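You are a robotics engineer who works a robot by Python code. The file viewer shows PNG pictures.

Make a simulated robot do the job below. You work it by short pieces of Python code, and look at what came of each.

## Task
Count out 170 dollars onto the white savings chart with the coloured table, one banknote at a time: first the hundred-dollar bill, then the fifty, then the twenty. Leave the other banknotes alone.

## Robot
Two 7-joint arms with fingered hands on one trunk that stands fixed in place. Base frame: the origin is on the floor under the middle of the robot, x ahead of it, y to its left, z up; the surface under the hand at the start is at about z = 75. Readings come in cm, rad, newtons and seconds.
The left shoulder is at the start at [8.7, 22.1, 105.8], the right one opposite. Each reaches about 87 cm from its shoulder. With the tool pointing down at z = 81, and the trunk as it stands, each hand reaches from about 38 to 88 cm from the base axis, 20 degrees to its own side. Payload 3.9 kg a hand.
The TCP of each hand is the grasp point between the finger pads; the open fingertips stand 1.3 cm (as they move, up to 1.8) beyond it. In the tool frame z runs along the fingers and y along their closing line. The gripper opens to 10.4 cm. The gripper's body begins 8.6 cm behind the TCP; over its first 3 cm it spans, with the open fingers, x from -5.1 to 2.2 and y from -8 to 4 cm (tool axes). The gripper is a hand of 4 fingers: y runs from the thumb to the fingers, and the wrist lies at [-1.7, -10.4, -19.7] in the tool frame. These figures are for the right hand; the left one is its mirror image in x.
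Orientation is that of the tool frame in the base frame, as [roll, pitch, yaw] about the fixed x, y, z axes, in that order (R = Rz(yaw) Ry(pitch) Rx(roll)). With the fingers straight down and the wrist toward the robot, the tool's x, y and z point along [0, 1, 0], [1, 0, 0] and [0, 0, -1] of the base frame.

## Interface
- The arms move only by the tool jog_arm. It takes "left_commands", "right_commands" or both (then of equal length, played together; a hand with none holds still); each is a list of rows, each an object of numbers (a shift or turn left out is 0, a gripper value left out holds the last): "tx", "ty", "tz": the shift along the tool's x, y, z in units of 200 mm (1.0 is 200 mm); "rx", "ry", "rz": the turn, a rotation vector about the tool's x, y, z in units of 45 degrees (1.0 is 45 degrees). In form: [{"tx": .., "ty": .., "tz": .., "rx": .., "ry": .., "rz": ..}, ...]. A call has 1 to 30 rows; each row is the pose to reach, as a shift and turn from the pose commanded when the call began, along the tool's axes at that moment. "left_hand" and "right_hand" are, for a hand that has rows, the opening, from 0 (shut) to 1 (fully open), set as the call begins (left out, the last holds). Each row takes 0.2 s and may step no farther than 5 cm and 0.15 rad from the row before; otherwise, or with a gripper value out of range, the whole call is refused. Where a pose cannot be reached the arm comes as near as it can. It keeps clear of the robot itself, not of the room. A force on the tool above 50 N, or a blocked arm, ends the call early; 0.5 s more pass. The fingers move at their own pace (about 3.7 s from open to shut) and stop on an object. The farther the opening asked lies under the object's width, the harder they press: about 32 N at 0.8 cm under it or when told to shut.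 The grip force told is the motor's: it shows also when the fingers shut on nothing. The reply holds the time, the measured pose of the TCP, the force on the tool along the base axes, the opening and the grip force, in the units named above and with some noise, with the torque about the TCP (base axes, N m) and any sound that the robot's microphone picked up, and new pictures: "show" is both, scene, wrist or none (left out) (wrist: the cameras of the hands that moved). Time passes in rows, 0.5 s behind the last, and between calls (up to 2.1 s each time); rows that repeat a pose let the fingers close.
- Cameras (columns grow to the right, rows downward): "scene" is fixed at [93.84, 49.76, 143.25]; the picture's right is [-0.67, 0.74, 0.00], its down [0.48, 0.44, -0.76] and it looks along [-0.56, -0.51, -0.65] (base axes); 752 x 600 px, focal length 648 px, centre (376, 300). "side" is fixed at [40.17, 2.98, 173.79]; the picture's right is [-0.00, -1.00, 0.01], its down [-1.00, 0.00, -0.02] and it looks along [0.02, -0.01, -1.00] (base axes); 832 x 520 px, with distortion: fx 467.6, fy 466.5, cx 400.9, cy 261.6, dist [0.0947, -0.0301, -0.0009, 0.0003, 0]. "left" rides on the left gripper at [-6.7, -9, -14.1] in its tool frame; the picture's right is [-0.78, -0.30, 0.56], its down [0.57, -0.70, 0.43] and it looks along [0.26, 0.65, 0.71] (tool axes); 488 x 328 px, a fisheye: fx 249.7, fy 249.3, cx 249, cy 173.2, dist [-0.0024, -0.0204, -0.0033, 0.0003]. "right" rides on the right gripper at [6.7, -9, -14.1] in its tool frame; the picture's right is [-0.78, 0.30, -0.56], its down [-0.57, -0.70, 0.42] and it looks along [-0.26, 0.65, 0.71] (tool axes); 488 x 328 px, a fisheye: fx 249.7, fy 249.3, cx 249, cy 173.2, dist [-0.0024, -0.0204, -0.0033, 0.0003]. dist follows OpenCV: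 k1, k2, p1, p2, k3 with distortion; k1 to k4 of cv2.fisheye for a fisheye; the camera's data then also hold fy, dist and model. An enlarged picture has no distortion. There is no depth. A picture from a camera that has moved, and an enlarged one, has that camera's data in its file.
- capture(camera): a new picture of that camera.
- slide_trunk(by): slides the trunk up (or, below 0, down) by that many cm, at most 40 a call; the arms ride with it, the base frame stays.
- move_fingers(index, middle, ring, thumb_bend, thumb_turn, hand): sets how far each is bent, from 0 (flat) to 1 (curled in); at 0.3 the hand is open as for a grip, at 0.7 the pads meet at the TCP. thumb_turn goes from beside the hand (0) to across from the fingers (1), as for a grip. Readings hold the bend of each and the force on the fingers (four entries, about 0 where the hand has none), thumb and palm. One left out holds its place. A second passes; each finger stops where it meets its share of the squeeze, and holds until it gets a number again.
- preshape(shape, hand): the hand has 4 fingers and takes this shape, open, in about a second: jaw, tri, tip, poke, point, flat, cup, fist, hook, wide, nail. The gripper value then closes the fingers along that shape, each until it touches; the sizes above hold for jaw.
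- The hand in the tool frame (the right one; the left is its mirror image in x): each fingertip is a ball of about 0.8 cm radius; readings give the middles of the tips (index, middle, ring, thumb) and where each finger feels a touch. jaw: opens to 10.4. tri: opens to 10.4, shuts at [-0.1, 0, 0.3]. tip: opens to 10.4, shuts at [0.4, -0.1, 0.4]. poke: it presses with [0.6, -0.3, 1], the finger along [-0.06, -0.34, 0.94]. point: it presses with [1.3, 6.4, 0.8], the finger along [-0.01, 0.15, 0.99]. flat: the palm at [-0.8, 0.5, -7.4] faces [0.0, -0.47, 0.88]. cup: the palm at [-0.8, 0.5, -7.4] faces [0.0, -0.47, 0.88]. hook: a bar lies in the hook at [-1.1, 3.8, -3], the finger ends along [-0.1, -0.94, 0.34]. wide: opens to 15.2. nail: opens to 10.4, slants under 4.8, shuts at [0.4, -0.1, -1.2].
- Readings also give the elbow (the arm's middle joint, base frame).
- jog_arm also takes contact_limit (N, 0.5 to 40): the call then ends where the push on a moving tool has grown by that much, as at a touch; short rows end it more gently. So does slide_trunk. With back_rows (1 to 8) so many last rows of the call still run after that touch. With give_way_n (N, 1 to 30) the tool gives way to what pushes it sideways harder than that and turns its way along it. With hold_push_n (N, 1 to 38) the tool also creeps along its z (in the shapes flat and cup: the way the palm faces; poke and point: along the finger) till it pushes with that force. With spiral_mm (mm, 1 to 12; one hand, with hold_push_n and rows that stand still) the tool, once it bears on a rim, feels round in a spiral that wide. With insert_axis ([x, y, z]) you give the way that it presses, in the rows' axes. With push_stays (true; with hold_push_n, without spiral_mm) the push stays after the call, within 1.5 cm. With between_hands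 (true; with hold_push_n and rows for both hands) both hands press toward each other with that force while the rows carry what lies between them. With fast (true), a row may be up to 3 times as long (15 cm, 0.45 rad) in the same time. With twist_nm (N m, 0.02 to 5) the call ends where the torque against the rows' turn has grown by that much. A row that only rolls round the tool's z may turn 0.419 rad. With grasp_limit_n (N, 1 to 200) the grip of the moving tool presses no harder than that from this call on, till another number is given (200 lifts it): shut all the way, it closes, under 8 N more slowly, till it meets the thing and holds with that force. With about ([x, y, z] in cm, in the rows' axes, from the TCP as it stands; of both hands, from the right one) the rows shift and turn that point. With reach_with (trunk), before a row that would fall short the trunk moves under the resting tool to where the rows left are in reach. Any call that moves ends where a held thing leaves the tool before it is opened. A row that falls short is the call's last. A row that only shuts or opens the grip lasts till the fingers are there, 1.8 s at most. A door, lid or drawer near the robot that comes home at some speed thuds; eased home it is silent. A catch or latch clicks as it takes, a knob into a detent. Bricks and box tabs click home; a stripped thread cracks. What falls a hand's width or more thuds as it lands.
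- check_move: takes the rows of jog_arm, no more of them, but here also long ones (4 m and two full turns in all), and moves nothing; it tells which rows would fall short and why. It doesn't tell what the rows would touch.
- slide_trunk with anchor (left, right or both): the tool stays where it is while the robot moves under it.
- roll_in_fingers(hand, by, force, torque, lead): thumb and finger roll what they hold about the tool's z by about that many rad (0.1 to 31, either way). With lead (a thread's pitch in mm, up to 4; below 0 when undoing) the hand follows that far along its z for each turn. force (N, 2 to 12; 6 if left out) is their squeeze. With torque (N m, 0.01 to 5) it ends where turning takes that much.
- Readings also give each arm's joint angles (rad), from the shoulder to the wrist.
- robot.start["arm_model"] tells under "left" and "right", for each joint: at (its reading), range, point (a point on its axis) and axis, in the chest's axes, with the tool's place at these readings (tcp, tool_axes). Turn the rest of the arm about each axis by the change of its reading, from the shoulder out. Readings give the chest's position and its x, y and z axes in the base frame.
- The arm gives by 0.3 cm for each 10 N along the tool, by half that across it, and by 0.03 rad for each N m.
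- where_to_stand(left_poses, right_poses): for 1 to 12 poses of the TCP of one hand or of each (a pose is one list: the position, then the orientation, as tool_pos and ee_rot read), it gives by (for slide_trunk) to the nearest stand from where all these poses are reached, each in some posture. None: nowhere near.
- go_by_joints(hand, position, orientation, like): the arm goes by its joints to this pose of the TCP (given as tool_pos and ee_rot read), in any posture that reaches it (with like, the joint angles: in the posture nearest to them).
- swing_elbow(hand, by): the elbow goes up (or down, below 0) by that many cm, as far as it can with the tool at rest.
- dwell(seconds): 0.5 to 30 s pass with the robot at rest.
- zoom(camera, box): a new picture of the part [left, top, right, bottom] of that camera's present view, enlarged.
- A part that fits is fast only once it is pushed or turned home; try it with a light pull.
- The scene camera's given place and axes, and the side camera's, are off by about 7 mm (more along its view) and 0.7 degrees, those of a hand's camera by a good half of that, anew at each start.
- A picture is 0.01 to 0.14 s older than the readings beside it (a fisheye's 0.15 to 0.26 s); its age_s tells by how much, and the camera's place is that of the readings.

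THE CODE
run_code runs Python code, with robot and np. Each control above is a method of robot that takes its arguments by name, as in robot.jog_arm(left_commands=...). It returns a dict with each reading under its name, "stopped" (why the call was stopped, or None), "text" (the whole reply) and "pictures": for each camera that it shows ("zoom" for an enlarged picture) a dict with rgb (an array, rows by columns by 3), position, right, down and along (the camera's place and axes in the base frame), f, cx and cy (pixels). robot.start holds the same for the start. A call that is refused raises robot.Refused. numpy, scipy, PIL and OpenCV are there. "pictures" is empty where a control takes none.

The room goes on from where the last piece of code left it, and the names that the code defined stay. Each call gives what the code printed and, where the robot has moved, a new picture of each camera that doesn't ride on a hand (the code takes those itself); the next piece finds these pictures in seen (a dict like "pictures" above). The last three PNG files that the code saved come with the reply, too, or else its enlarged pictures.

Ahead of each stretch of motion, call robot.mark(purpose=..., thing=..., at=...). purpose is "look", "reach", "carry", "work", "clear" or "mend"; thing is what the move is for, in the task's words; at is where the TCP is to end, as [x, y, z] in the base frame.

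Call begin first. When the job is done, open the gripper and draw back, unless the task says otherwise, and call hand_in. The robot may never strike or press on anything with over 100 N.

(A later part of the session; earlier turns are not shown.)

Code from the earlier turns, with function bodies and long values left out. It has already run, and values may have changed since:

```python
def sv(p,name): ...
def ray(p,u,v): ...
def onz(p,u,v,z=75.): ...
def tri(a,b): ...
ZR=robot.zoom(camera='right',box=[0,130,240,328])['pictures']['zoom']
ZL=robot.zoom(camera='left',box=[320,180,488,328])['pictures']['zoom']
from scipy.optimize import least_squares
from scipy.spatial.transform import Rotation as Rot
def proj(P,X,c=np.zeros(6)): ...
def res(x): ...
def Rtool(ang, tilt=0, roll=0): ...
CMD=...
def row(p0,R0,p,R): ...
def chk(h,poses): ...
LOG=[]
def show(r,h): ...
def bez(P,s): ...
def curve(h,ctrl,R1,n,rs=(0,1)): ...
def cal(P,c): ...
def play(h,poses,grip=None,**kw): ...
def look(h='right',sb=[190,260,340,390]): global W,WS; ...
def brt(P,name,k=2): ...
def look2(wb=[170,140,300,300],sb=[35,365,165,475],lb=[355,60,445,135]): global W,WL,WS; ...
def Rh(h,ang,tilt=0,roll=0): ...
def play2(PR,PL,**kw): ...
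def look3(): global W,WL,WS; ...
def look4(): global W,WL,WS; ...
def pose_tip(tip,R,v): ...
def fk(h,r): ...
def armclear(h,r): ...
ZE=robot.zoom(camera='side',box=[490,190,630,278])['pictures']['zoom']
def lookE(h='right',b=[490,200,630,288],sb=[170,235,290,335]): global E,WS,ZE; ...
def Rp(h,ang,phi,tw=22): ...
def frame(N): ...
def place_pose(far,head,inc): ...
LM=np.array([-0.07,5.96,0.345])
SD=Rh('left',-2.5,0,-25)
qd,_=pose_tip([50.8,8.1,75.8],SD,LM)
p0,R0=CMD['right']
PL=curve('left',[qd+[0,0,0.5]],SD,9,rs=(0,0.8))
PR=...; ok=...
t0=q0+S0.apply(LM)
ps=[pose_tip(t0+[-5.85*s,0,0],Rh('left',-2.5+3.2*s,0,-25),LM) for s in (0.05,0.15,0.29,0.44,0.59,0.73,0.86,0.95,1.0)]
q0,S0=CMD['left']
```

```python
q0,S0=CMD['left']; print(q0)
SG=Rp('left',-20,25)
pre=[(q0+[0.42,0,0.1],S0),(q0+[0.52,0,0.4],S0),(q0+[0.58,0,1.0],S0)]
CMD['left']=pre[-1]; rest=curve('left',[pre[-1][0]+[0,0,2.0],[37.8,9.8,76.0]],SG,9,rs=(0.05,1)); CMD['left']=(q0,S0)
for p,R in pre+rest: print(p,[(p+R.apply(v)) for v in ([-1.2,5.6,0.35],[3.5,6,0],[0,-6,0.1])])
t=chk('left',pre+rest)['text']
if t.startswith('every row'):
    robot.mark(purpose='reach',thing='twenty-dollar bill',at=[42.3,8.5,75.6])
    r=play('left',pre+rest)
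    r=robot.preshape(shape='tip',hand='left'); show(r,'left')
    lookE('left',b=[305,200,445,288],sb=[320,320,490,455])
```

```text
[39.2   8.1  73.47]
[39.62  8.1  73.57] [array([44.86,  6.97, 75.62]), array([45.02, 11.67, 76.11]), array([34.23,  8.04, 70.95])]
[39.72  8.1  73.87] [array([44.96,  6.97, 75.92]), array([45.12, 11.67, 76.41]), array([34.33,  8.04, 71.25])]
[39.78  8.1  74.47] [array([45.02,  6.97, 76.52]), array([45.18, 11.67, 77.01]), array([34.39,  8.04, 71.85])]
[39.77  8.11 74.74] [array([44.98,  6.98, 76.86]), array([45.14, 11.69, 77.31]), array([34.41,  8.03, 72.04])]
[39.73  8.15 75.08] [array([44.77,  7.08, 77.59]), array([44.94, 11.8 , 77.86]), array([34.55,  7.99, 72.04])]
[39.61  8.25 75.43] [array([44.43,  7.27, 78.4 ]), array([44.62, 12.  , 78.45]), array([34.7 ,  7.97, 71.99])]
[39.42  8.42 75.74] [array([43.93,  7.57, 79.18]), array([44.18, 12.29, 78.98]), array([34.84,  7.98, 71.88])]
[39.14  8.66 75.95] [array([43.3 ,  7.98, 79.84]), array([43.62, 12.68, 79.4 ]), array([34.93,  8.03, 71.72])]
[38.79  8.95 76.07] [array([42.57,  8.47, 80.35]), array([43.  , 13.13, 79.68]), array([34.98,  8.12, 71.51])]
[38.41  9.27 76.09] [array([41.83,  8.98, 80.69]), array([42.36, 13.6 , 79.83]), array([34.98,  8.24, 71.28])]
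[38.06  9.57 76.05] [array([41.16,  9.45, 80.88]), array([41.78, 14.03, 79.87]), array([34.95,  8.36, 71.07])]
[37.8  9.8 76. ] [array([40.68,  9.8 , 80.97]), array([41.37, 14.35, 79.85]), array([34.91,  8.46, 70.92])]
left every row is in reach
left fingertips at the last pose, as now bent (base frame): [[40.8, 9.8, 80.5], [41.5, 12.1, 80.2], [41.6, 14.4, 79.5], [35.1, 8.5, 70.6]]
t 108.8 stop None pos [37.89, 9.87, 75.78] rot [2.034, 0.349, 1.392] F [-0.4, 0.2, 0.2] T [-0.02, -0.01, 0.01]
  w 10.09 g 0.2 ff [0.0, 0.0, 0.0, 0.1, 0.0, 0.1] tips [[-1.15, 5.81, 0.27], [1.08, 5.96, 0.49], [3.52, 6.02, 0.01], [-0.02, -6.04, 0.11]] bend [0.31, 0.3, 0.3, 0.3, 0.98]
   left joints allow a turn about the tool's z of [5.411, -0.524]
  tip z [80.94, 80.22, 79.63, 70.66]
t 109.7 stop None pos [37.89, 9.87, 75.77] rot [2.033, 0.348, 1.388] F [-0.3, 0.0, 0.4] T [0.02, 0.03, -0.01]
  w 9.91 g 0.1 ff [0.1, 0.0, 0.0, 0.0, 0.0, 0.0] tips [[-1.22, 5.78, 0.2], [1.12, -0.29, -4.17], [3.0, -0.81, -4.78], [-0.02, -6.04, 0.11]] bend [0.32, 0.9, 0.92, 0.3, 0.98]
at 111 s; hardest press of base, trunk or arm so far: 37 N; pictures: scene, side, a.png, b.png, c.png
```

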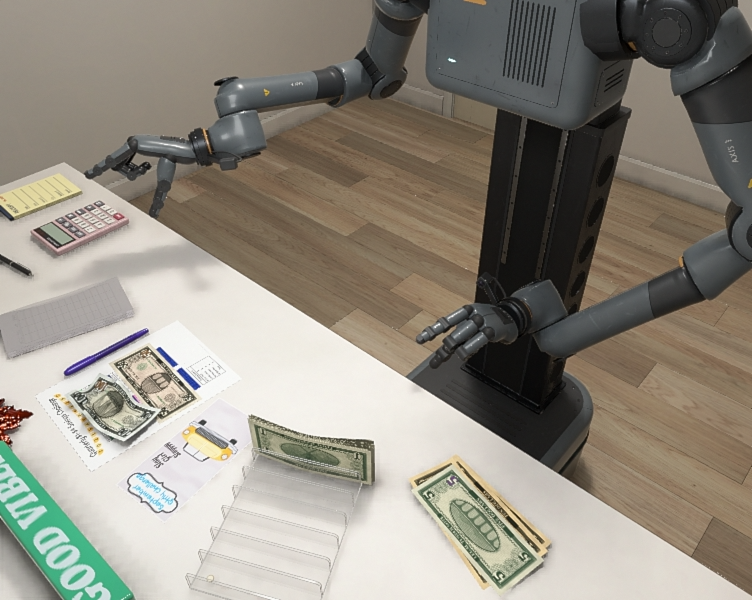

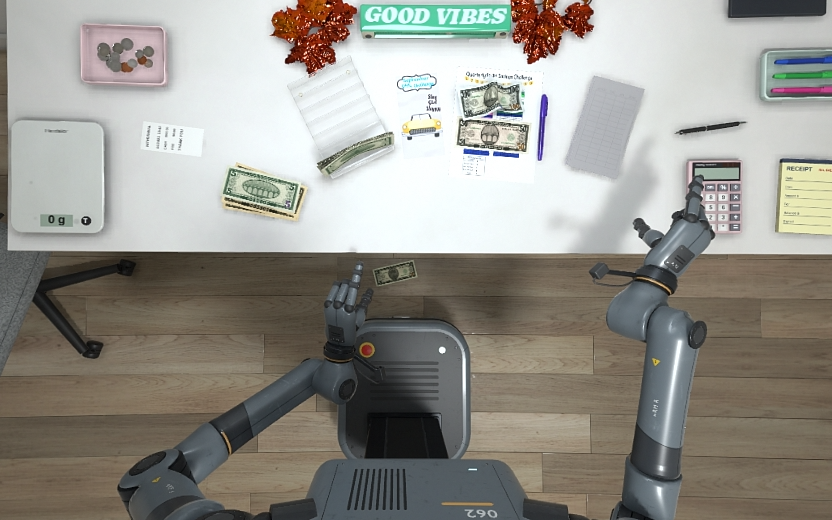

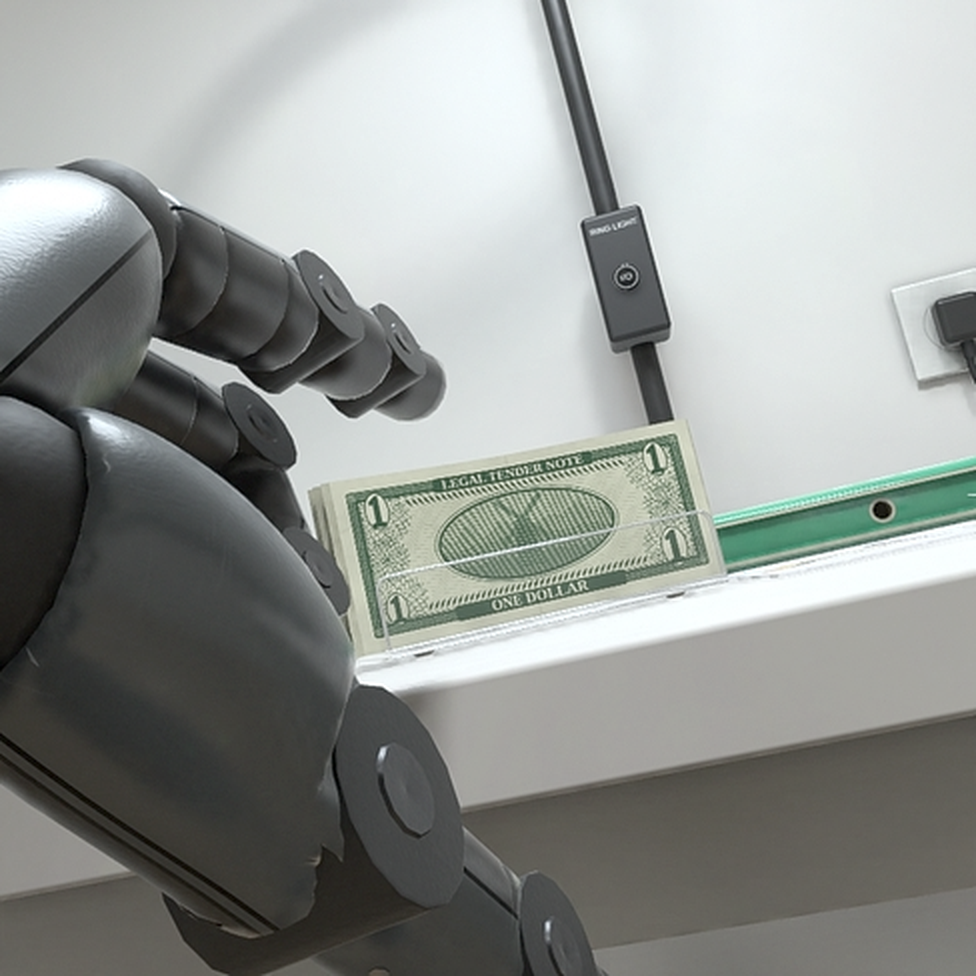

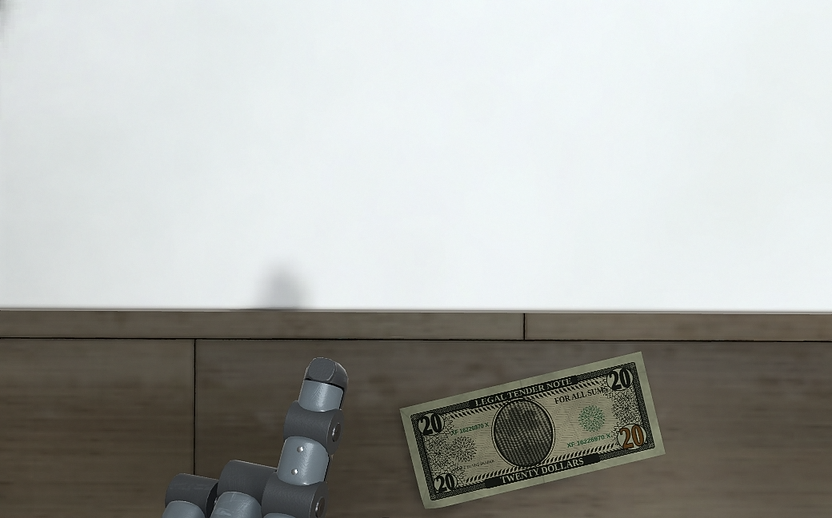

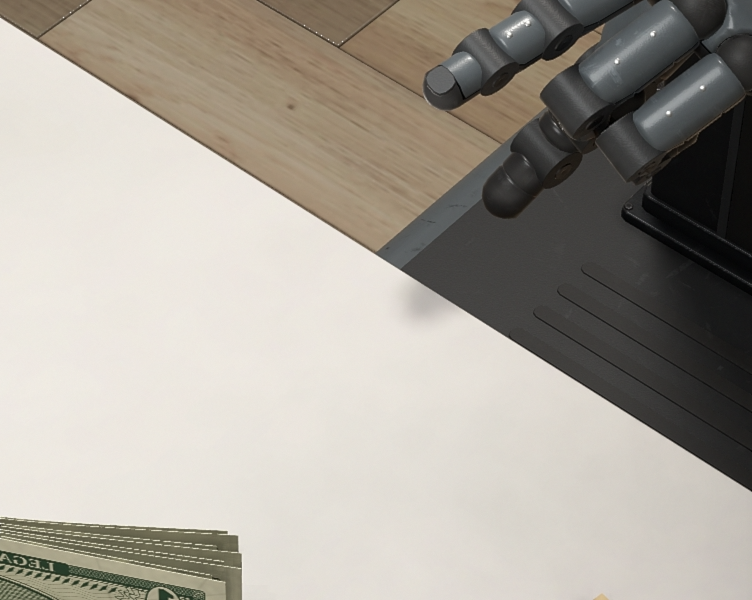

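```python
cZ=cal(ZE,'side')
F4=np.array([onz(cZ,*q,0.2)[:2] for q in [(399,408),(641,351),(665,454),(425,509)]]); print(F4,F4.mean(0))
L=(F4[0]+F4[3]-F4[1]-F4[2])/2; print(np.linalg.norm(L),np.degrees(np.arctan2(L[1],L[0])))
ZB=robot.zoom(camera='side',box=[300,240,520,380])['pictures']['zoom']; sv(ZB,'a.png')
S0p=cal(robot.start['pictures']['side'],'side')
print('estop',tri(ray(S0p,367,350),ray(cal(ZL,'left'),311,374)))
print('led',tri(ray(S0p,442.5,350),ray(cal(ZR,'right'),92,336)))
print('base front',[onz(S0p,405,319,z) for z in (5,15,25,30)],[onz(S0p,339,380,z) for z in (15,25)])
WL=robot.capture(camera='left')['pictures']['left']; brt(WL,'b.png')
print(LOG[-1]['text'][-400:]); print(r['left_joint angles'],r['right_joint angles'])
```

```text
[[39.92 11.48]
 [43.59 -3.65]
 [37.15 -5.19]
 [33.61  9.81]] [38.57  3.11]
15.492838805149207 103.457126072943
estop (array([14.86, 11.82, 26.54]), np.float64(0.4169986842742861))
led (array([ 14.92, -11.84,  25.52]), np.float64(0.32316932278439353))
base front [array([22.18, -0.59,  5.  ]), array([23.26, -0.37, 15.  ]), array([24.34, -0.16, 25.  ]), array([24.88, -0.05, 30.  ])] [array([ 2.91, 21.5 , 15.  ]), array([ 5.28, 20.32, 25.  ])]
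74, -5.44], [0.16, -5.97, 0.08]]
right_joint angles: [-0.421, 0.504, 0.251, 2.096, 2.707, 0.567, -1.845]
right_elbow: [-2.75, -36.37, 95.25]
left joints allow a turn about the tool's z of: [5.411, -0.524]
trunk travel left (down, up): [-64.2, 29.8]
chest position: [-0.01, -0.01, 119.05]
chest axes: [[1.0, 0.0, 0.0], [0.0, 1.0, 0.0], [0.0, 0.0, 1.0]]
hardest press of base, trunk or arm so far: 37 N
[-0.093, 0.742, -1.157, 1.546, -1.883, -1.251, 2.81] [-0.421, 0.504, 0.251, 2.096, 2.705, 0.567, -1.845]
at 113 s; hardest press of base, trunk or arm so far: 37 N; pictures: a.png, b.png
```

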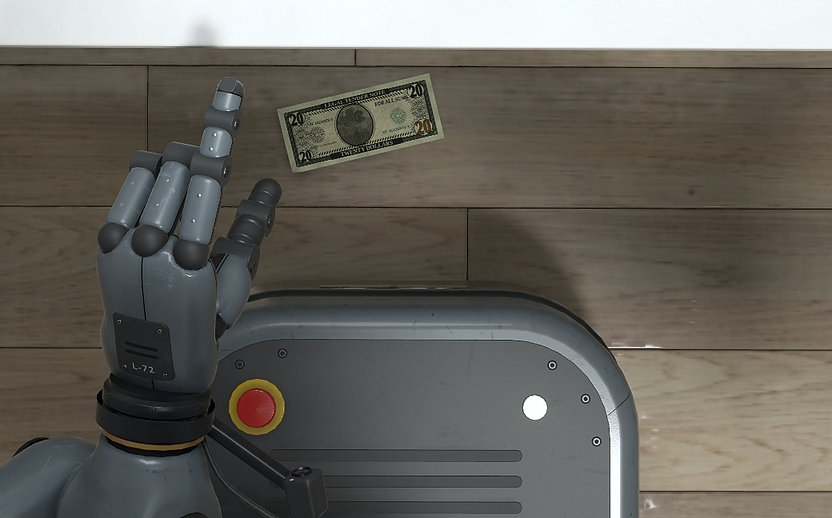

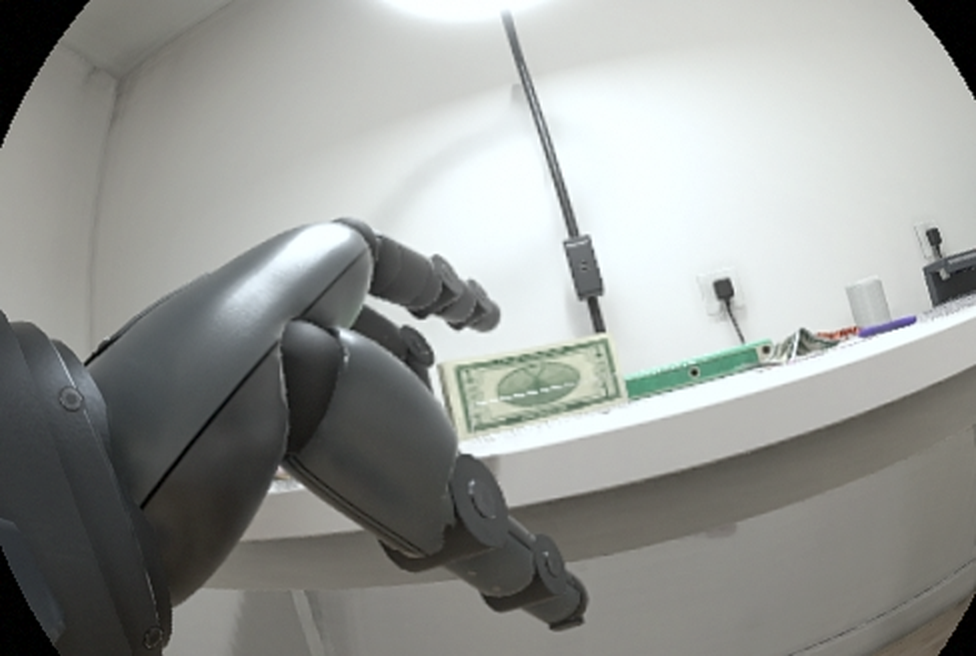

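```python
SF=Rh('left',-76.5,0,0)
print(robot.where_to_stand(left_poses=[[37.6,6.8,1.3]+[float(v) for v in SF.as_euler('xyz')]])['text'])
p0,R0=CMD['right']; q0,S0=CMD['left']
PL=curve('left',[[33,9.5,73],[32.5,8,62]],SF,16)
for p,R in PL[::3]: print(p,'wrist',p+R.apply([1.7,-10.4,-19.7]),'cam',p+R.apply([-6.7,-9,-14.1]),'idx',p+R.apply([-1.2,5.8,0.3]))
for tgt,Rt in [([33,-58,80],Rp('right',-30,35)),([34,-56,78],Rp('right',-25,30)),([34,-52,74],Rp('right',-18,25))]:
    PR=curve('right',[[38,-50,90],tgt],Rt,16)
    t=robot.check_move(right_commands=[row(p0,R0,*a) for a in PR],left_commands=[row(q0,S0,*a) for a in PL])['text']; print(tgt,t)
    if t.startswith('every row'): break
for p,R in PR[::2]: print(p,'wrist',p+R.apply([-1.7,-10.4,-19.7]),'cam',p+R.apply([6.7,-9,-14.1]),'idx',p+R.apply([1.2,5.6,0.4]),'th',p+R.apply([0,-6,0.1]))
```

```text
by: -60.0
[37.48  9.78 75.78] wrist [16.05 16.11 75.47] cam [19.75  6.69 76.71] idx [40.51  9.53 80.87]
[36.06  9.63 74.49] wrist [16.44 19.82 77.72] cam [18.22  9.81 77.  ] idx [39.4   7.91 79.08]
[34.52  9.34 72.06] wrist [18.96 22.93 80.55] cam [17.8  13.28 77.48] idx [37.71  5.77 75.57]
[33.35  8.89 68.6 ] wrist [23.54 23.35 82.52] cam [19.24 15.5  77.65] idx [35.69  3.83 70.61]
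[32.71  8.38 64.83] wrist [28.44 21.15 82.66] cam [21.78 15.84 77.06] idx [33.85  2.59 65.42]
[32.5  8.  62. ] wrist [31.73 18.51 81.7 ] cam [23.88 15.19 76.1 ] idx [32.69  2.08 61.7 ]
[33, -58, 80] every row is in reach
left fingertips at the last pose, as now bent (base frame): [[32.9, 2.1, 61.4], [33.7, 8.7, 66.3], [35.5, 9.4, 67.1], [31.4, 13.9, 61.6]]
right fingertips at the last pose, as now bent (base frame): [[35.5, -60.6, 84.4], [28.8, -56.6, 82.1], [26.9, -57.4, 81.7], [31.3, -54.4, 75.4]]
[ 51.05 -46.28  88.12] wrist [ 31.34 -37.27  93.57] cam [ 40.41 -32.63  93.16] idx [ 54.59 -48.49  92.07] th [ 48.31 -43.    83.91]
[ 48.38 -47.15  88.32] wrist [ 28.81 -37.71  93.51] cam [ 37.98 -33.26  93.17] idx [ 51.83 -49.42  92.31] th [ 45.76 -43.84  84.06]
[ 45.14 -48.43  88.21] wrist [ 25.76 -38.41  93.04] cam [ 35.05 -34.23  92.81] idx [ 48.46 -50.77  92.27] th [ 42.68 -45.08  83.89]
[ 41.82 -50.07  87.56] wrist [ 22.69 -39.4   91.98] cam [ 32.11 -35.52  91.88] idx [ 44.99 -52.48  91.69] th [ 39.54 -46.67  83.17]
[ 38.8  -51.98  86.29] wrist [ 19.97 -40.64  90.29] cam [ 29.51 -37.07  90.33] idx [ 41.82 -54.46  90.5 ] th [ 36.71 -48.54  81.83]
[ 36.33 -54.    84.5 ] wrist [ 17.8  -42.04  88.09] cam [ 27.46 -38.77  88.27] idx [ 39.2  -56.54  88.78] th [ 34.43 -50.53  79.98]
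[ 34.52 -55.91  82.48] wrist [ 16.28 -43.42  85.72] cam [ 26.02 -40.42  86.02] idx [ 37.25 -58.5   86.82] th [ 32.78 -52.43  77.92]
[ 33.35 -57.46  80.67] wrist [ 15.35 -44.56  83.64] cam [ 25.14 -41.77  84.04] idx [ 35.98 -60.08  85.05] th [ 31.74 -53.96  76.07]
at 115 s; hardest press of base, trunk or arm so far: 37 N; pictures: scene, side
```

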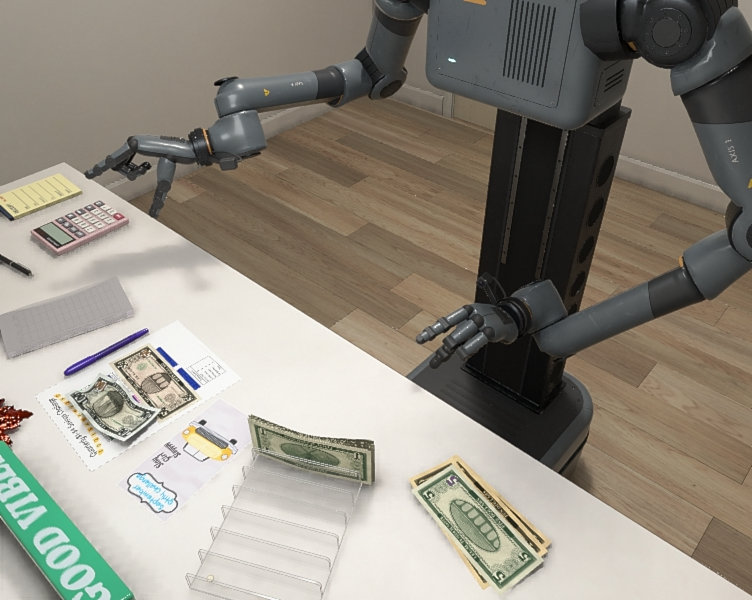

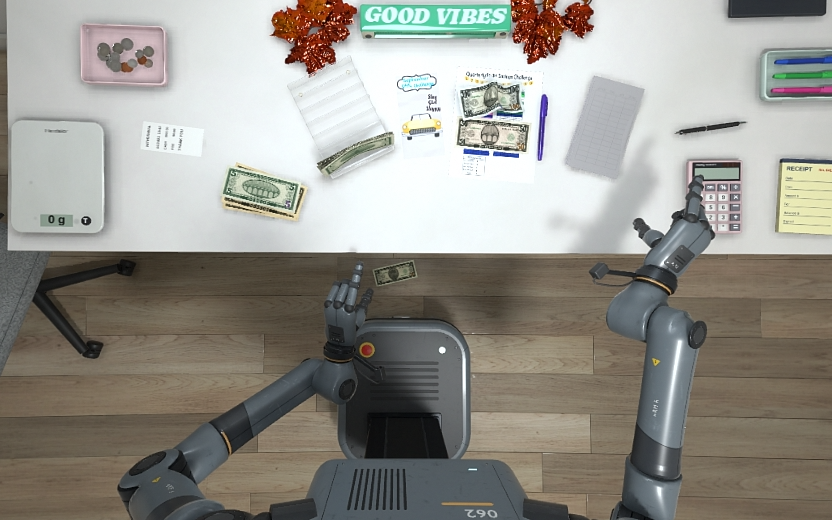

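```python
robot.mark(purpose='mend',thing='twenty-dollar bill',at=[37.6,6.8,1.3])
r=play2(PR,PL,left_hand=0.55,grasp_limit_n=200)
for h in('left','right'): print(fk(h,r)[0],r[h+'_joint angles'])
```

```text
t 118.8 stop None pos [32.87, -57.85, 79.86] rot [2.218, -0.311, 0.815] F [0.5, -0.5, -0.1] T [0.01, 0.03, 0.01]
  w 9.45 g 0.2 ff [0.1, 0.0, 0.1, 0.0, 0.0, 0.0] tips [[1.2, 5.56, 0.44], [-1.11, -0.28, -4.61], [-3.02, -0.74, -5.44], [0.16, -5.97, 0.08]] bend [0.32, 0.93, 0.95, 0.36, 0.98]
   right joints allow a turn about the tool's z of [0.0, -4.189]
  tips [array([ 35.47, -60.49,  84.2 ]), array([ 28.81, -56.55,  81.95]), array([ 26.85, -57.26,  81.5 ]), array([ 31.41, -54.24,  75.33])]
t 118.8 stop None pos [32.72, 7.89, 61.67] rot [3.136, -0.002, 0.237] F [0.1, -0.7, -0.7] T [-0.01, 0.03, 0.01]
  w 5.82 g 0.1 ff [0.0, 0.0, 0.1, 0.1, 0.0, 0.0] tips [[-1.0, 3.45, 0.41], [1.06, -0.42, -4.5], [3.05, -0.75, -5.27], [0.04, -3.65, 0.3]] bend [0.49, 0.93, 0.95, 0.46, 1.0]
   left joints allow a turn about the tool's z of [0.0, 0.0]
  tips [array([32.56,  4.3 , 61.28]), array([33.64,  8.57, 66.17]), array([35.49,  9.36, 66.94]), array([31.9 , 11.45, 61.35])]
[[  6.99  15.52 118.87]
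 [  8.77  22.17 119.86]
 [ 15.33  27.36 117.57]
 [ 31.04  37.9  109.74]
 [ 34.64  33.74  99.86]
 [ 31.86  18.82  81.29]
 [ 32.67  15.59  76.91]
 [ 32.8    8.24  61.67]] [1.054, 0.817, -2.082, 1.583, -1.885, -0.059, 2.948]
[[  6.99 -15.19 118.87]
 [  5.66 -21.99 119.33]
 [  0.19 -22.08 112.6 ]
 [-10.66 -23.99  95.37]
 [ -2.3  -30.31  91.11]
 [ 15.03 -44.62  82.78]
 [ 19.05 -48.39  82.78]
 [ 32.89 -57.72  79.97]] [-0.703, 0.079, 0.412, 2.007, 1.377, 0.253, -0.674]
at 119 s; hardest press of base, trunk or arm so far: 37 N; pictures: scene, side
```

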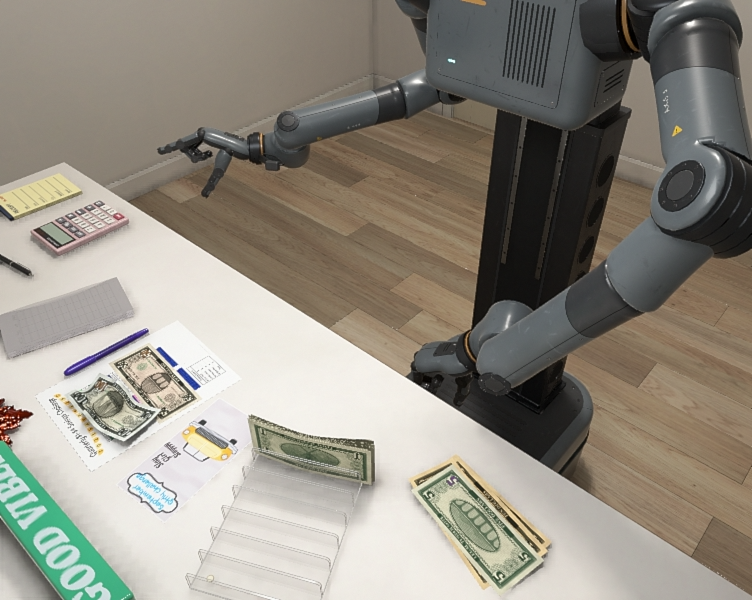

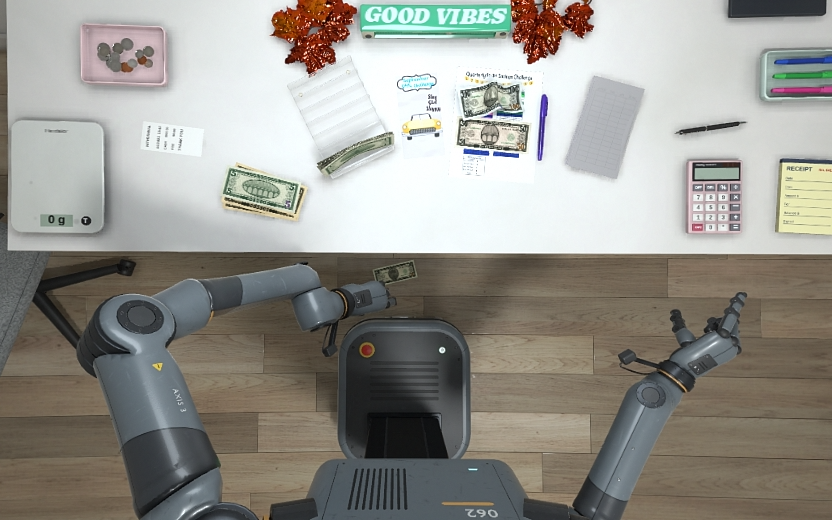

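```python
ZB=robot.zoom(camera='side',box=[130,220,370,370])['pictures']['zoom']; sv(ZB,'a.png')
cB=cal(ZB,'side')
P,A=fk('left',r); print(A[5],P[5])
for X in ([43.4,18,75],[43.4,18,82],[43.4,33,100],[43.4,38,110]): print(X,proj(cB,X))
```

```text
[ 0.92  0.38 -0.11] [31.86 18.82 81.29]
[43.4, 18, 75] [657.79 114.3 ]
[43.4, 18, 82] [638.55 110.16]
[43.4, 33, 100] [235.59  93.41]
[43.4, 38, 110] [-2.69 80.51]
at 121 s; hardest press of base, trunk or arm so far: 37 N; pictures: a.png
```

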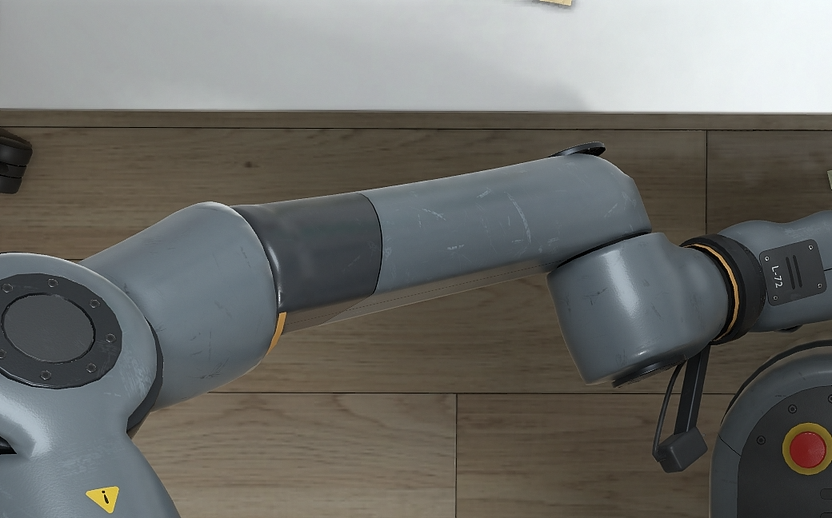

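```python
r=robot.slide_trunk(by=-40); show(r,'left'); print(r['chest position'],r['text'][-200:])
for h in CMD: CMD[h]=(CMD[h][0]+[0,0,-40],CMD[h][1])
print(CMD['left'][0],r['left_joint angles'],r['left_elbow'])
chk('left',[(np.array([37.6,6.8,21]),SF),(np.array([37.6,6.8,15]),SF),(np.array([37.6,6.8,8]),SF),(np.array([37.6,6.8,1.3]),SF)])
WL=robot.capture(camera='left')['pictures']['left']; brt(WL,'a.png')
```

```text
t 128.3 stop None pos [32.73, 8.06, 21.65] rot [3.136, -0.002, 0.237] F [-0.7, -0.4, 0.6] T [0.0, 0.02, 0.01]
  w 5.82 g 0.0 ff [0.1, 0.0, 0.1, 0.1, 0.0, 0.1] tips [[-1.0, 3.45, 0.41], [1.06, -0.42, -4.5], [3.05, -0.75, -5.27], [0.04, -3.65, 0.3]] bend [0.49, 0.93, 0.95, 0.46, 1.0]
[-0.01, 0.03, 78.85] ravel left (down, up): [-24.2, 69.8]
chest position: [-0.01, 0.03, 78.85]
chest axes: [[1.0, 0.0, -0.0001], [0.0, 1.0, 0.0001], [0.0001, -0.0001, 1.0]]
hardest press of base, trunk or arm so far: 37 N
[32.5  8.  22. ] [1.08, 0.801, -2.133, 1.58, -1.777, -0.098, 2.868] [31.67, 37.63, 70.33]
left left hand would fall short: row 1, 2, 3, 4 (row 1: joint 3, 7 at its end (1 is at the shoulder); short by 2.1 cm and 0.017 rad; the last pose is in reach with the trunk moved by -10.0 cm; with reach_with the robot looks for a place from which the rows are in reach)
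left fingertips at the last pose, as now bent (base frame): [[37.8, 3.1, 0.6], [38.9, 7.4, 5.5], [40.7, 8.2, 6.3], [37.1, 10.4, 0.7]]
at 129 s; hardest press of base, trunk or arm so far: 37 N; pictures: scene, side, a.png
```

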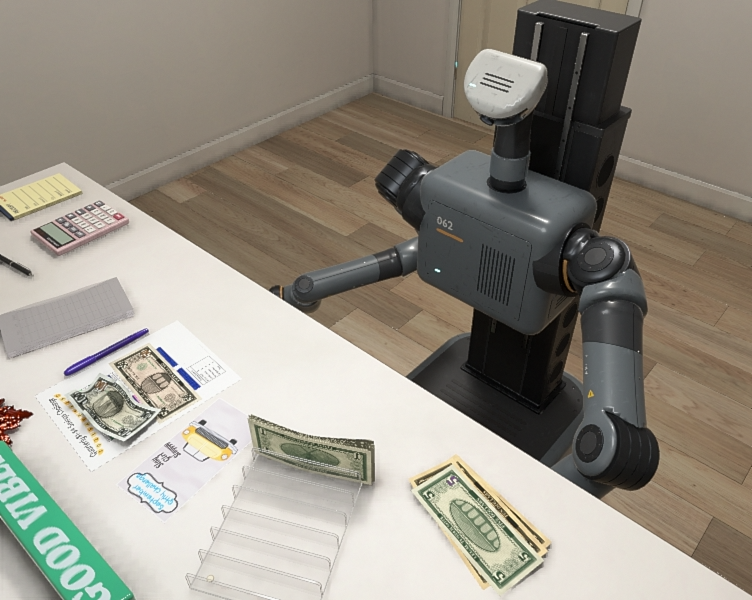

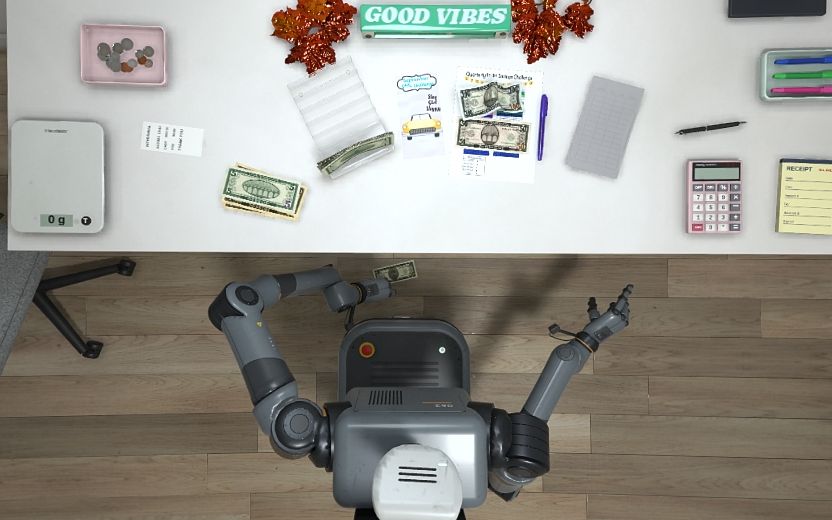

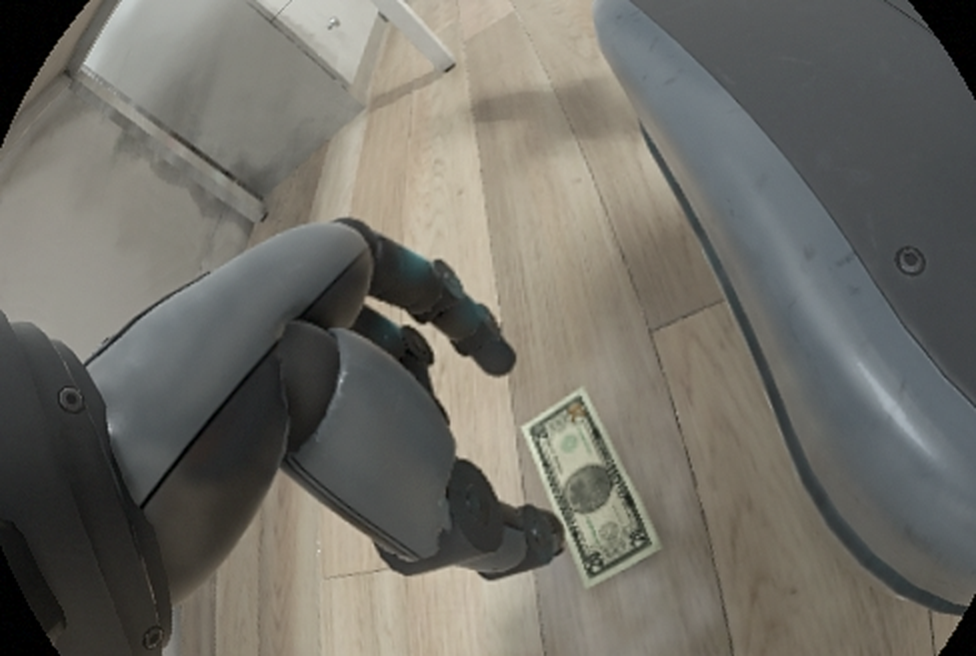

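```python
def fkq(h,q,chest):
    M=robot.start['arm_model'][h]; d=np.array(q)-M['at']
    P=np.array(M['point']+[M['tcp']],float); A=np.array(M['axis'],float); T=np.array(M['tool_axes'],float)
    for i in range(7):
        Q=Rot.from_rotvec(A[i]*d[i]); P[i+1:]=Q.apply(P[i+1:]-P[i])+P[i]; T=Q.apply(T)
        if i<6: A[i+1:]=Q.apply(A[i+1:])
    return P+np.array(chest),A,Rot.from_matrix(T.T)
def ik(h,p,R,like,chest):
    rg=np.array(robot.start['arm_model'][h]['range'])
    def f(q):
        P,A,T=fkq(h,q,chest); return np.r_[P[-1]-p,30*(T*R.inv()).as_rotvec(),0.1*(q-like)]
    return least_squares(f,np.clip(like,rg[:,0]+.01,rg[:,1]-.01),bounds=(rg[:,0],rg[:,1])).x
ch=np.array(r['chest position']); qa=np.array(r['left_joint angles'])
cL=cal(WL,'left'); F4w=np.array([onz(cL,u/2,v/2,0.0)[:2] for u,v in [(589,588),(521,427),(583,387),(661,547)]]); print(F4w,F4w.mean(0))
tg=np.array([37.9,6.6,20.0])
qb=ik('left',tg,SF,np.array([0.4,0.4,-0.9,1.4,1.2,-0.5,-0.7]),ch); print(qb)
for s in np.linspace(0,1,9):
    P,A,T=fkq('left',qa+(qb-qa)*s,ch); print(round(s,2),'tcp',P[-1],'elb',P[3],'wr',P[5],'a6',A[5],'cam',P[-1]+T.apply([-6.7,-9,-14.1]))
print(ik('left',np.array([37.9,6.6,1.3]),SF,qb,ch-[0,0,14]))
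```

```text
[[39.84 11.7 ]
 [43.78 -3.56]
 [37.22 -5.  ]
 [33.73  9.99]] [38.65  3.29]
[ 0.16  0.66 -1.    1.71  0.88 -0.67 -0.61]
0.0 tcp [32.64  8.03 21.72] elb [31.48 37.29 70.04] wr [31.74 18.65 41.32] a6 [ 0.89  0.43 -0.16] cam [23.96 15.27 35.75]
0.12 tcp [34.47  1.1  24.47] elb [30.06 37.44 67.39] wr [31.62 14.21 42.29] a6 [ 0.64  0.64 -0.42] cam [24.43  9.9  36.57]
0.25 tcp [38.   -2.87 27.02] elb [28.35 37.58 64.92] wr [32.5  11.11 43.52] a6 [ 0.29  0.7  -0.65] cam [26.23  5.94 37.45]
0.38 tcp [41.99 -3.74 28.4 ] elb [26.38 37.71 62.65] wr [34.06  9.52 44.51] a6 [-0.12  0.61 -0.78] cam [28.74  3.87 37.97]
0.5 tcp [45.07 -2.11 28.13] elb [24.16 37.81 60.6 ] wr [35.84  9.36 44.89] a6 [-0.5   0.39 -0.77] cam [31.1   3.77 37.87]
0.62 tcp [46.2   0.87 26.36] elb [21.72 37.9  58.81] wr [37.36 10.42 44.48] a6 [-0.78  0.09 -0.62] cam [32.49  5.32 37.18]
0.75 tcp [45.03  3.91 23.81] elb [19.09 37.95 57.28] wr [38.2  12.34 43.31] a6 [-0.91 -0.22 -0.35] cam [32.53  7.9  36.16]
0.88 tcp [41.95  5.99 21.41] elb [16.28 37.97 56.04] wr [38.13 14.7  41.59] a6 [-0.87 -0.49 -0.01] cam [31.31 10.88 35.11]
1.0 tcp [37.9  6.6 20. ] elb [13.33 37.95 55.11] wr [37.1  17.15 39.65] a6 [-0.69 -0.64  0.35] cam [29.28 13.79 34.1 ]
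[ 0.19  0.58 -1.04  1.52  0.95 -0.58 -0.73]
at 129 s; hardest press of base, trunk or arm so far: 37 N; pictures: none, as the robot has not moved
```

```python
r=robot.go_by_joints(hand='left',position=[float(v) for v in tg],orientation=[float(v) for v in SF.as_euler('xyz')],like=[float(v) for v in qb])
show(r,'left'); P,A=fk('left',r); print(r['left_joint angles'],P[3:],A[5],r['chest position'])
if np.linalg.norm(np.array(r['left_tool_pos'])-tg)<1 and not r['stopped']:
    r=robot.slide_trunk(by=-14); show(r,'left')
    CMD['left']=(tg+[0,0,-14],SF); CMD['right']=(CMD['right'][0]+[0,0,-14],CMD['right'][1])
WL=robot.capture(camera='left')['pictures']['left']; brt(WL,'a.png')
E=robot.zoom(camera='left',box=[180,130,380,328])['pictures']['zoom']; brt(E,'b.png')
```

```text
t 134.6 stop None pos [38.0, 6.6, 19.96] rot [-3.138, -0.001, 0.238] F [-0.6, -0.2, 0.9] T [0.0, 0.01, 0.03]
  w 5.82 g 0.1 ff [0.1, 0.0, 0.1, 0.0, 0.0, 0.0] tips [[-1.0, 3.45, 0.41], [1.06, -0.42, -4.5], [3.05, -0.75, -5.27], [0.04, -3.65, 0.3]] bend [0.49, 0.93, 0.95, 0.46, 1.0]
[0.166, 0.667, -1.012, 1.712, 0.869, -0.667, -0.597] [[13.48 37.97 55.35]
 [20.13 31.06 49.36]
 [37.08 17.04 39.8 ]
 [37.85 13.85 35.39]
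 [37.91  6.6  20.1 ]] [-0.7  -0.63  0.33] [-0.01, -0.05, 78.99]
t 137.0 stop None pos [37.88, 6.51, 6.06] rot [-3.133, -0.001, 0.24] F [1.6, 1.0, -0.4] T [0.0, -0.01, 0.01]
  w 5.82 g 0.1 ff [0.0, 0.0, 0.0, 0.0, 0.1, 0.0] tips [[-1.0, 3.45, 0.41], [1.06, -0.42, -4.5], [3.05, -0.75, -5.27], [0.04, -3.65, 0.3]] bend [0.49, 0.93, 0.95, 0.46, 1.0]
at 137 s; hardest press of base, trunk or arm so far: 37 N; pictures: scene, side, a.png, b.png
```

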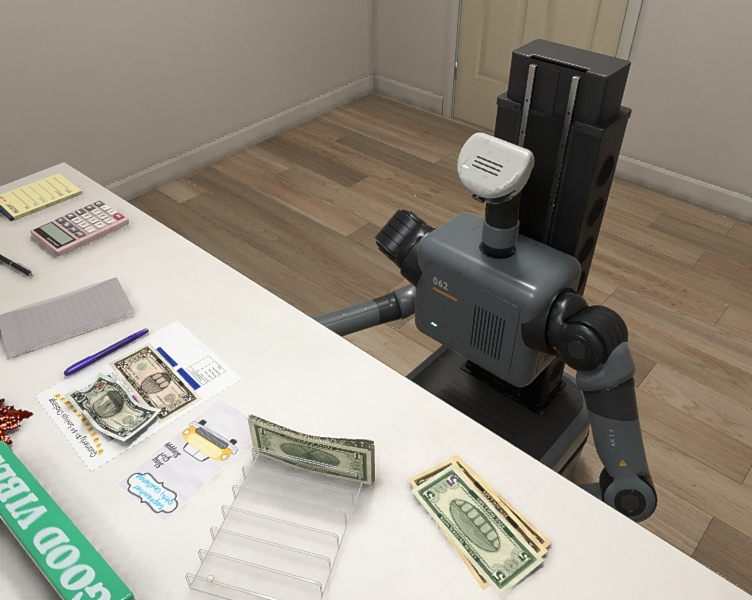

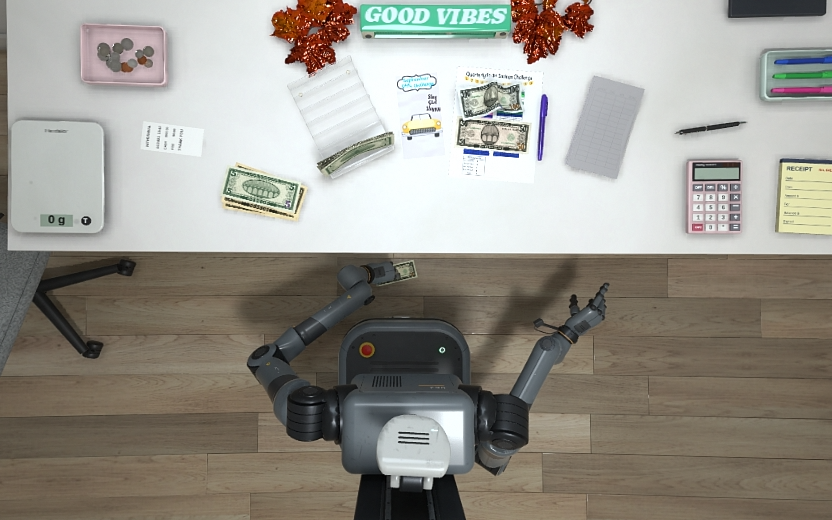

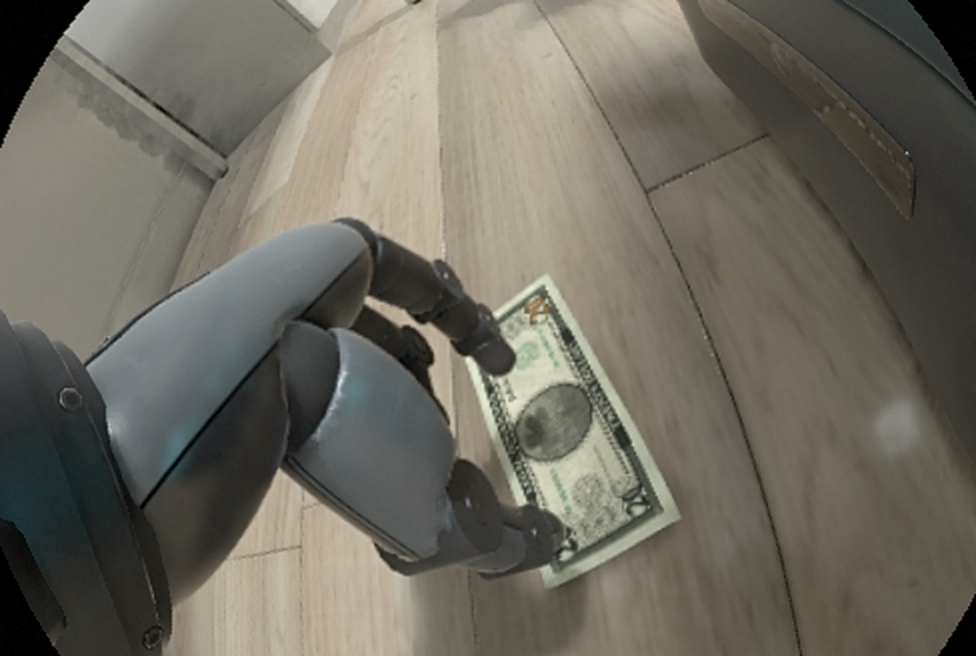

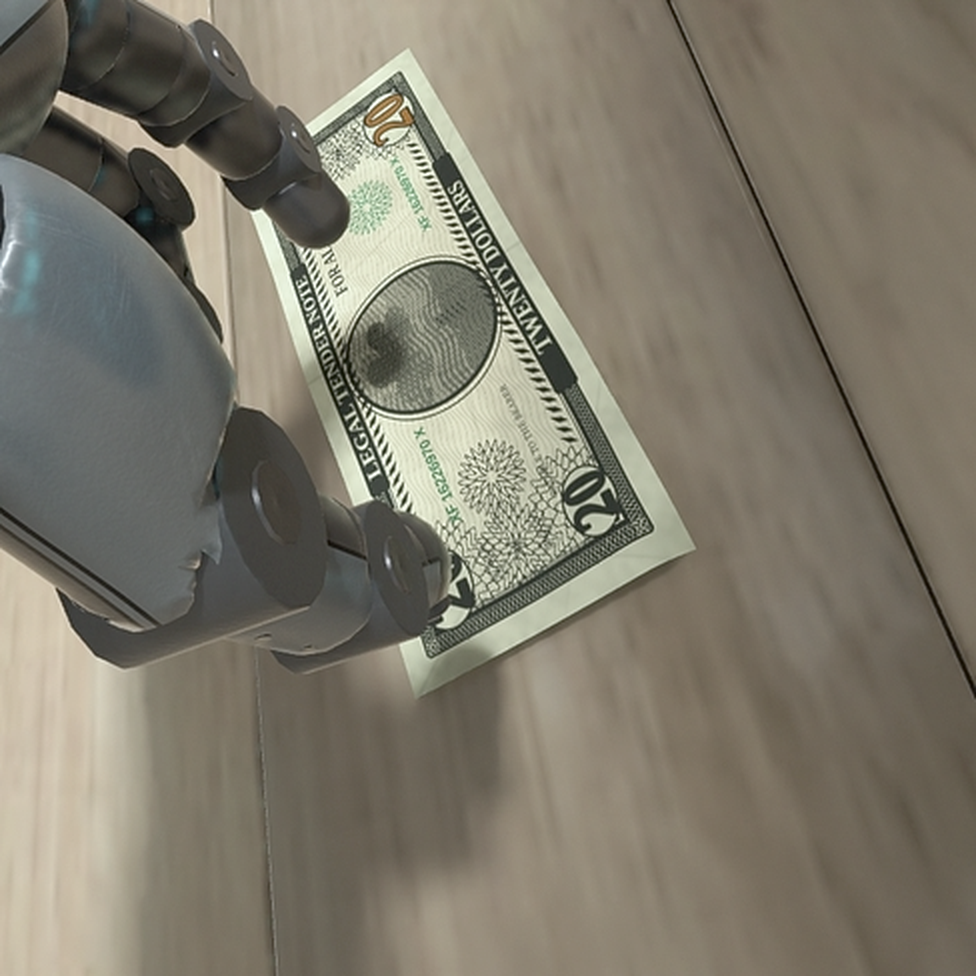

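```python
cE=cal(E,'left'); c=[onz(cE,u/2,v/2,0.1) for u,v in [(416,697),(696,548),(408,49)]]; print(c,np.linalg.norm(c[0]-c[1]),np.linalg.norm(c[2]-c[1]))
ax=(c[2]-c[1]); ax/=np.linalg.norm(ax); print(np.degrees(np.arctan2(ax[1],ax[0])))
end=(c[0]+c[1])/2
SF2=Rh('left',-75,0,0)
mid=end+ax*(1.5+3.45); pf=mid-SF2.apply([-0.48,-0.1,0]); pf[2]=1.9; print(pf)
r=play('left',curve('left',[pf+[0,0,1.5],pf],SF2,5))
r=play('left',[(pf-[0,0,d],SF2) for d in (0.2,0.35,0.5,0.6,0.7,0.8,0.9,1.0,1.1,1.2)],contact_limit=3)
def lookF():
    global E
    E=robot.zoom(camera='left',box=[180,110,380,310])['pictures']['zoom']; brt(E,'a.png')
lookF(); print(fk('left',r))
```

```text
[array([39.94, 11.64,  0.1 ]), array([33.44, 10.05,  0.1 ]), array([37.04, -5.1 ,  0.1 ])] 6.696145532009417 15.572213495799243
-76.64412936676025
[38.32  6.06  1.9 ]
t 140.7 stop None pos [38.34, 6.1, 1.81] rot [3.141, -0.001, 0.257] F [0.6, 0.4, 0.2] T [-0.04, 0.0, -0.01]
  w 5.82 g 0.1 ff [0.0, 0.1, 0.0, 0.0, 0.1, 0.0] tips [[-1.0, 3.45, 0.41], [1.06, -0.42, -4.5], [3.05, -0.75, -5.27], [0.04, -3.65, 0.3]] bend [0.49, 0.93, 0.95, 0.46, 1.0]
   left joints allow a turn about the tool's z of [3.665, 0.0]
  tip z [1.4, 6.31, 7.08, 1.51]
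t 142.8 stop stopped in row 8 (left hand): the force on the tool changed by as much as was asked; the commanded pose now lies on the row's line, as far along as the tool got pos [38.42, 6.1, 1.34] rot [3.141, -0.001, 0.257] F [-0.7, 0.5, 0.4] T [-0.08, 0.0, -0.02]
  w 5.84 g 0.0 ff [0.0, 0.0, 0.0, 0.1, 0.0, 0.0] tips [[-1.0, 3.62, 0.35], [1.06, -0.42, -4.5], [3.05, -0.75, -5.27], [0.04, -3.65, 0.3]] bend [0.48, 0.93, 0.95, 0.47, 1.0]
   left joints allow a turn about the tool's z of [3.665, 0.0]
  tip z [0.99, 5.84, 6.61, 1.04]
(array([[ 6.9 , 15.43, 65.07],
       [ 7.3 , 22.37, 65.11],
       [ 8.96, 26.98, 57.95],
       [14.41, 35.47, 40.14],
       [20.79, 29.28, 33.15],
       [37.21, 16.69, 21.03],
       [38.06, 13.48, 16.64],
       [38.32,  6.15,  1.39]]), array([[ 0.  , -0.96, -0.3 ],
       [ 0.98, -0.06,  0.19],
       [-0.19, -0.53,  0.83],
       [-0.83, -0.37, -0.43],
       [-0.54,  0.73,  0.42],
       [-0.62, -0.69,  0.38],
       [-0.16,  0.58,  0.8 ]]))
at 143 s; hardest press of base, trunk or arm so far: 37 N; pictures: scene, side, a.png
```

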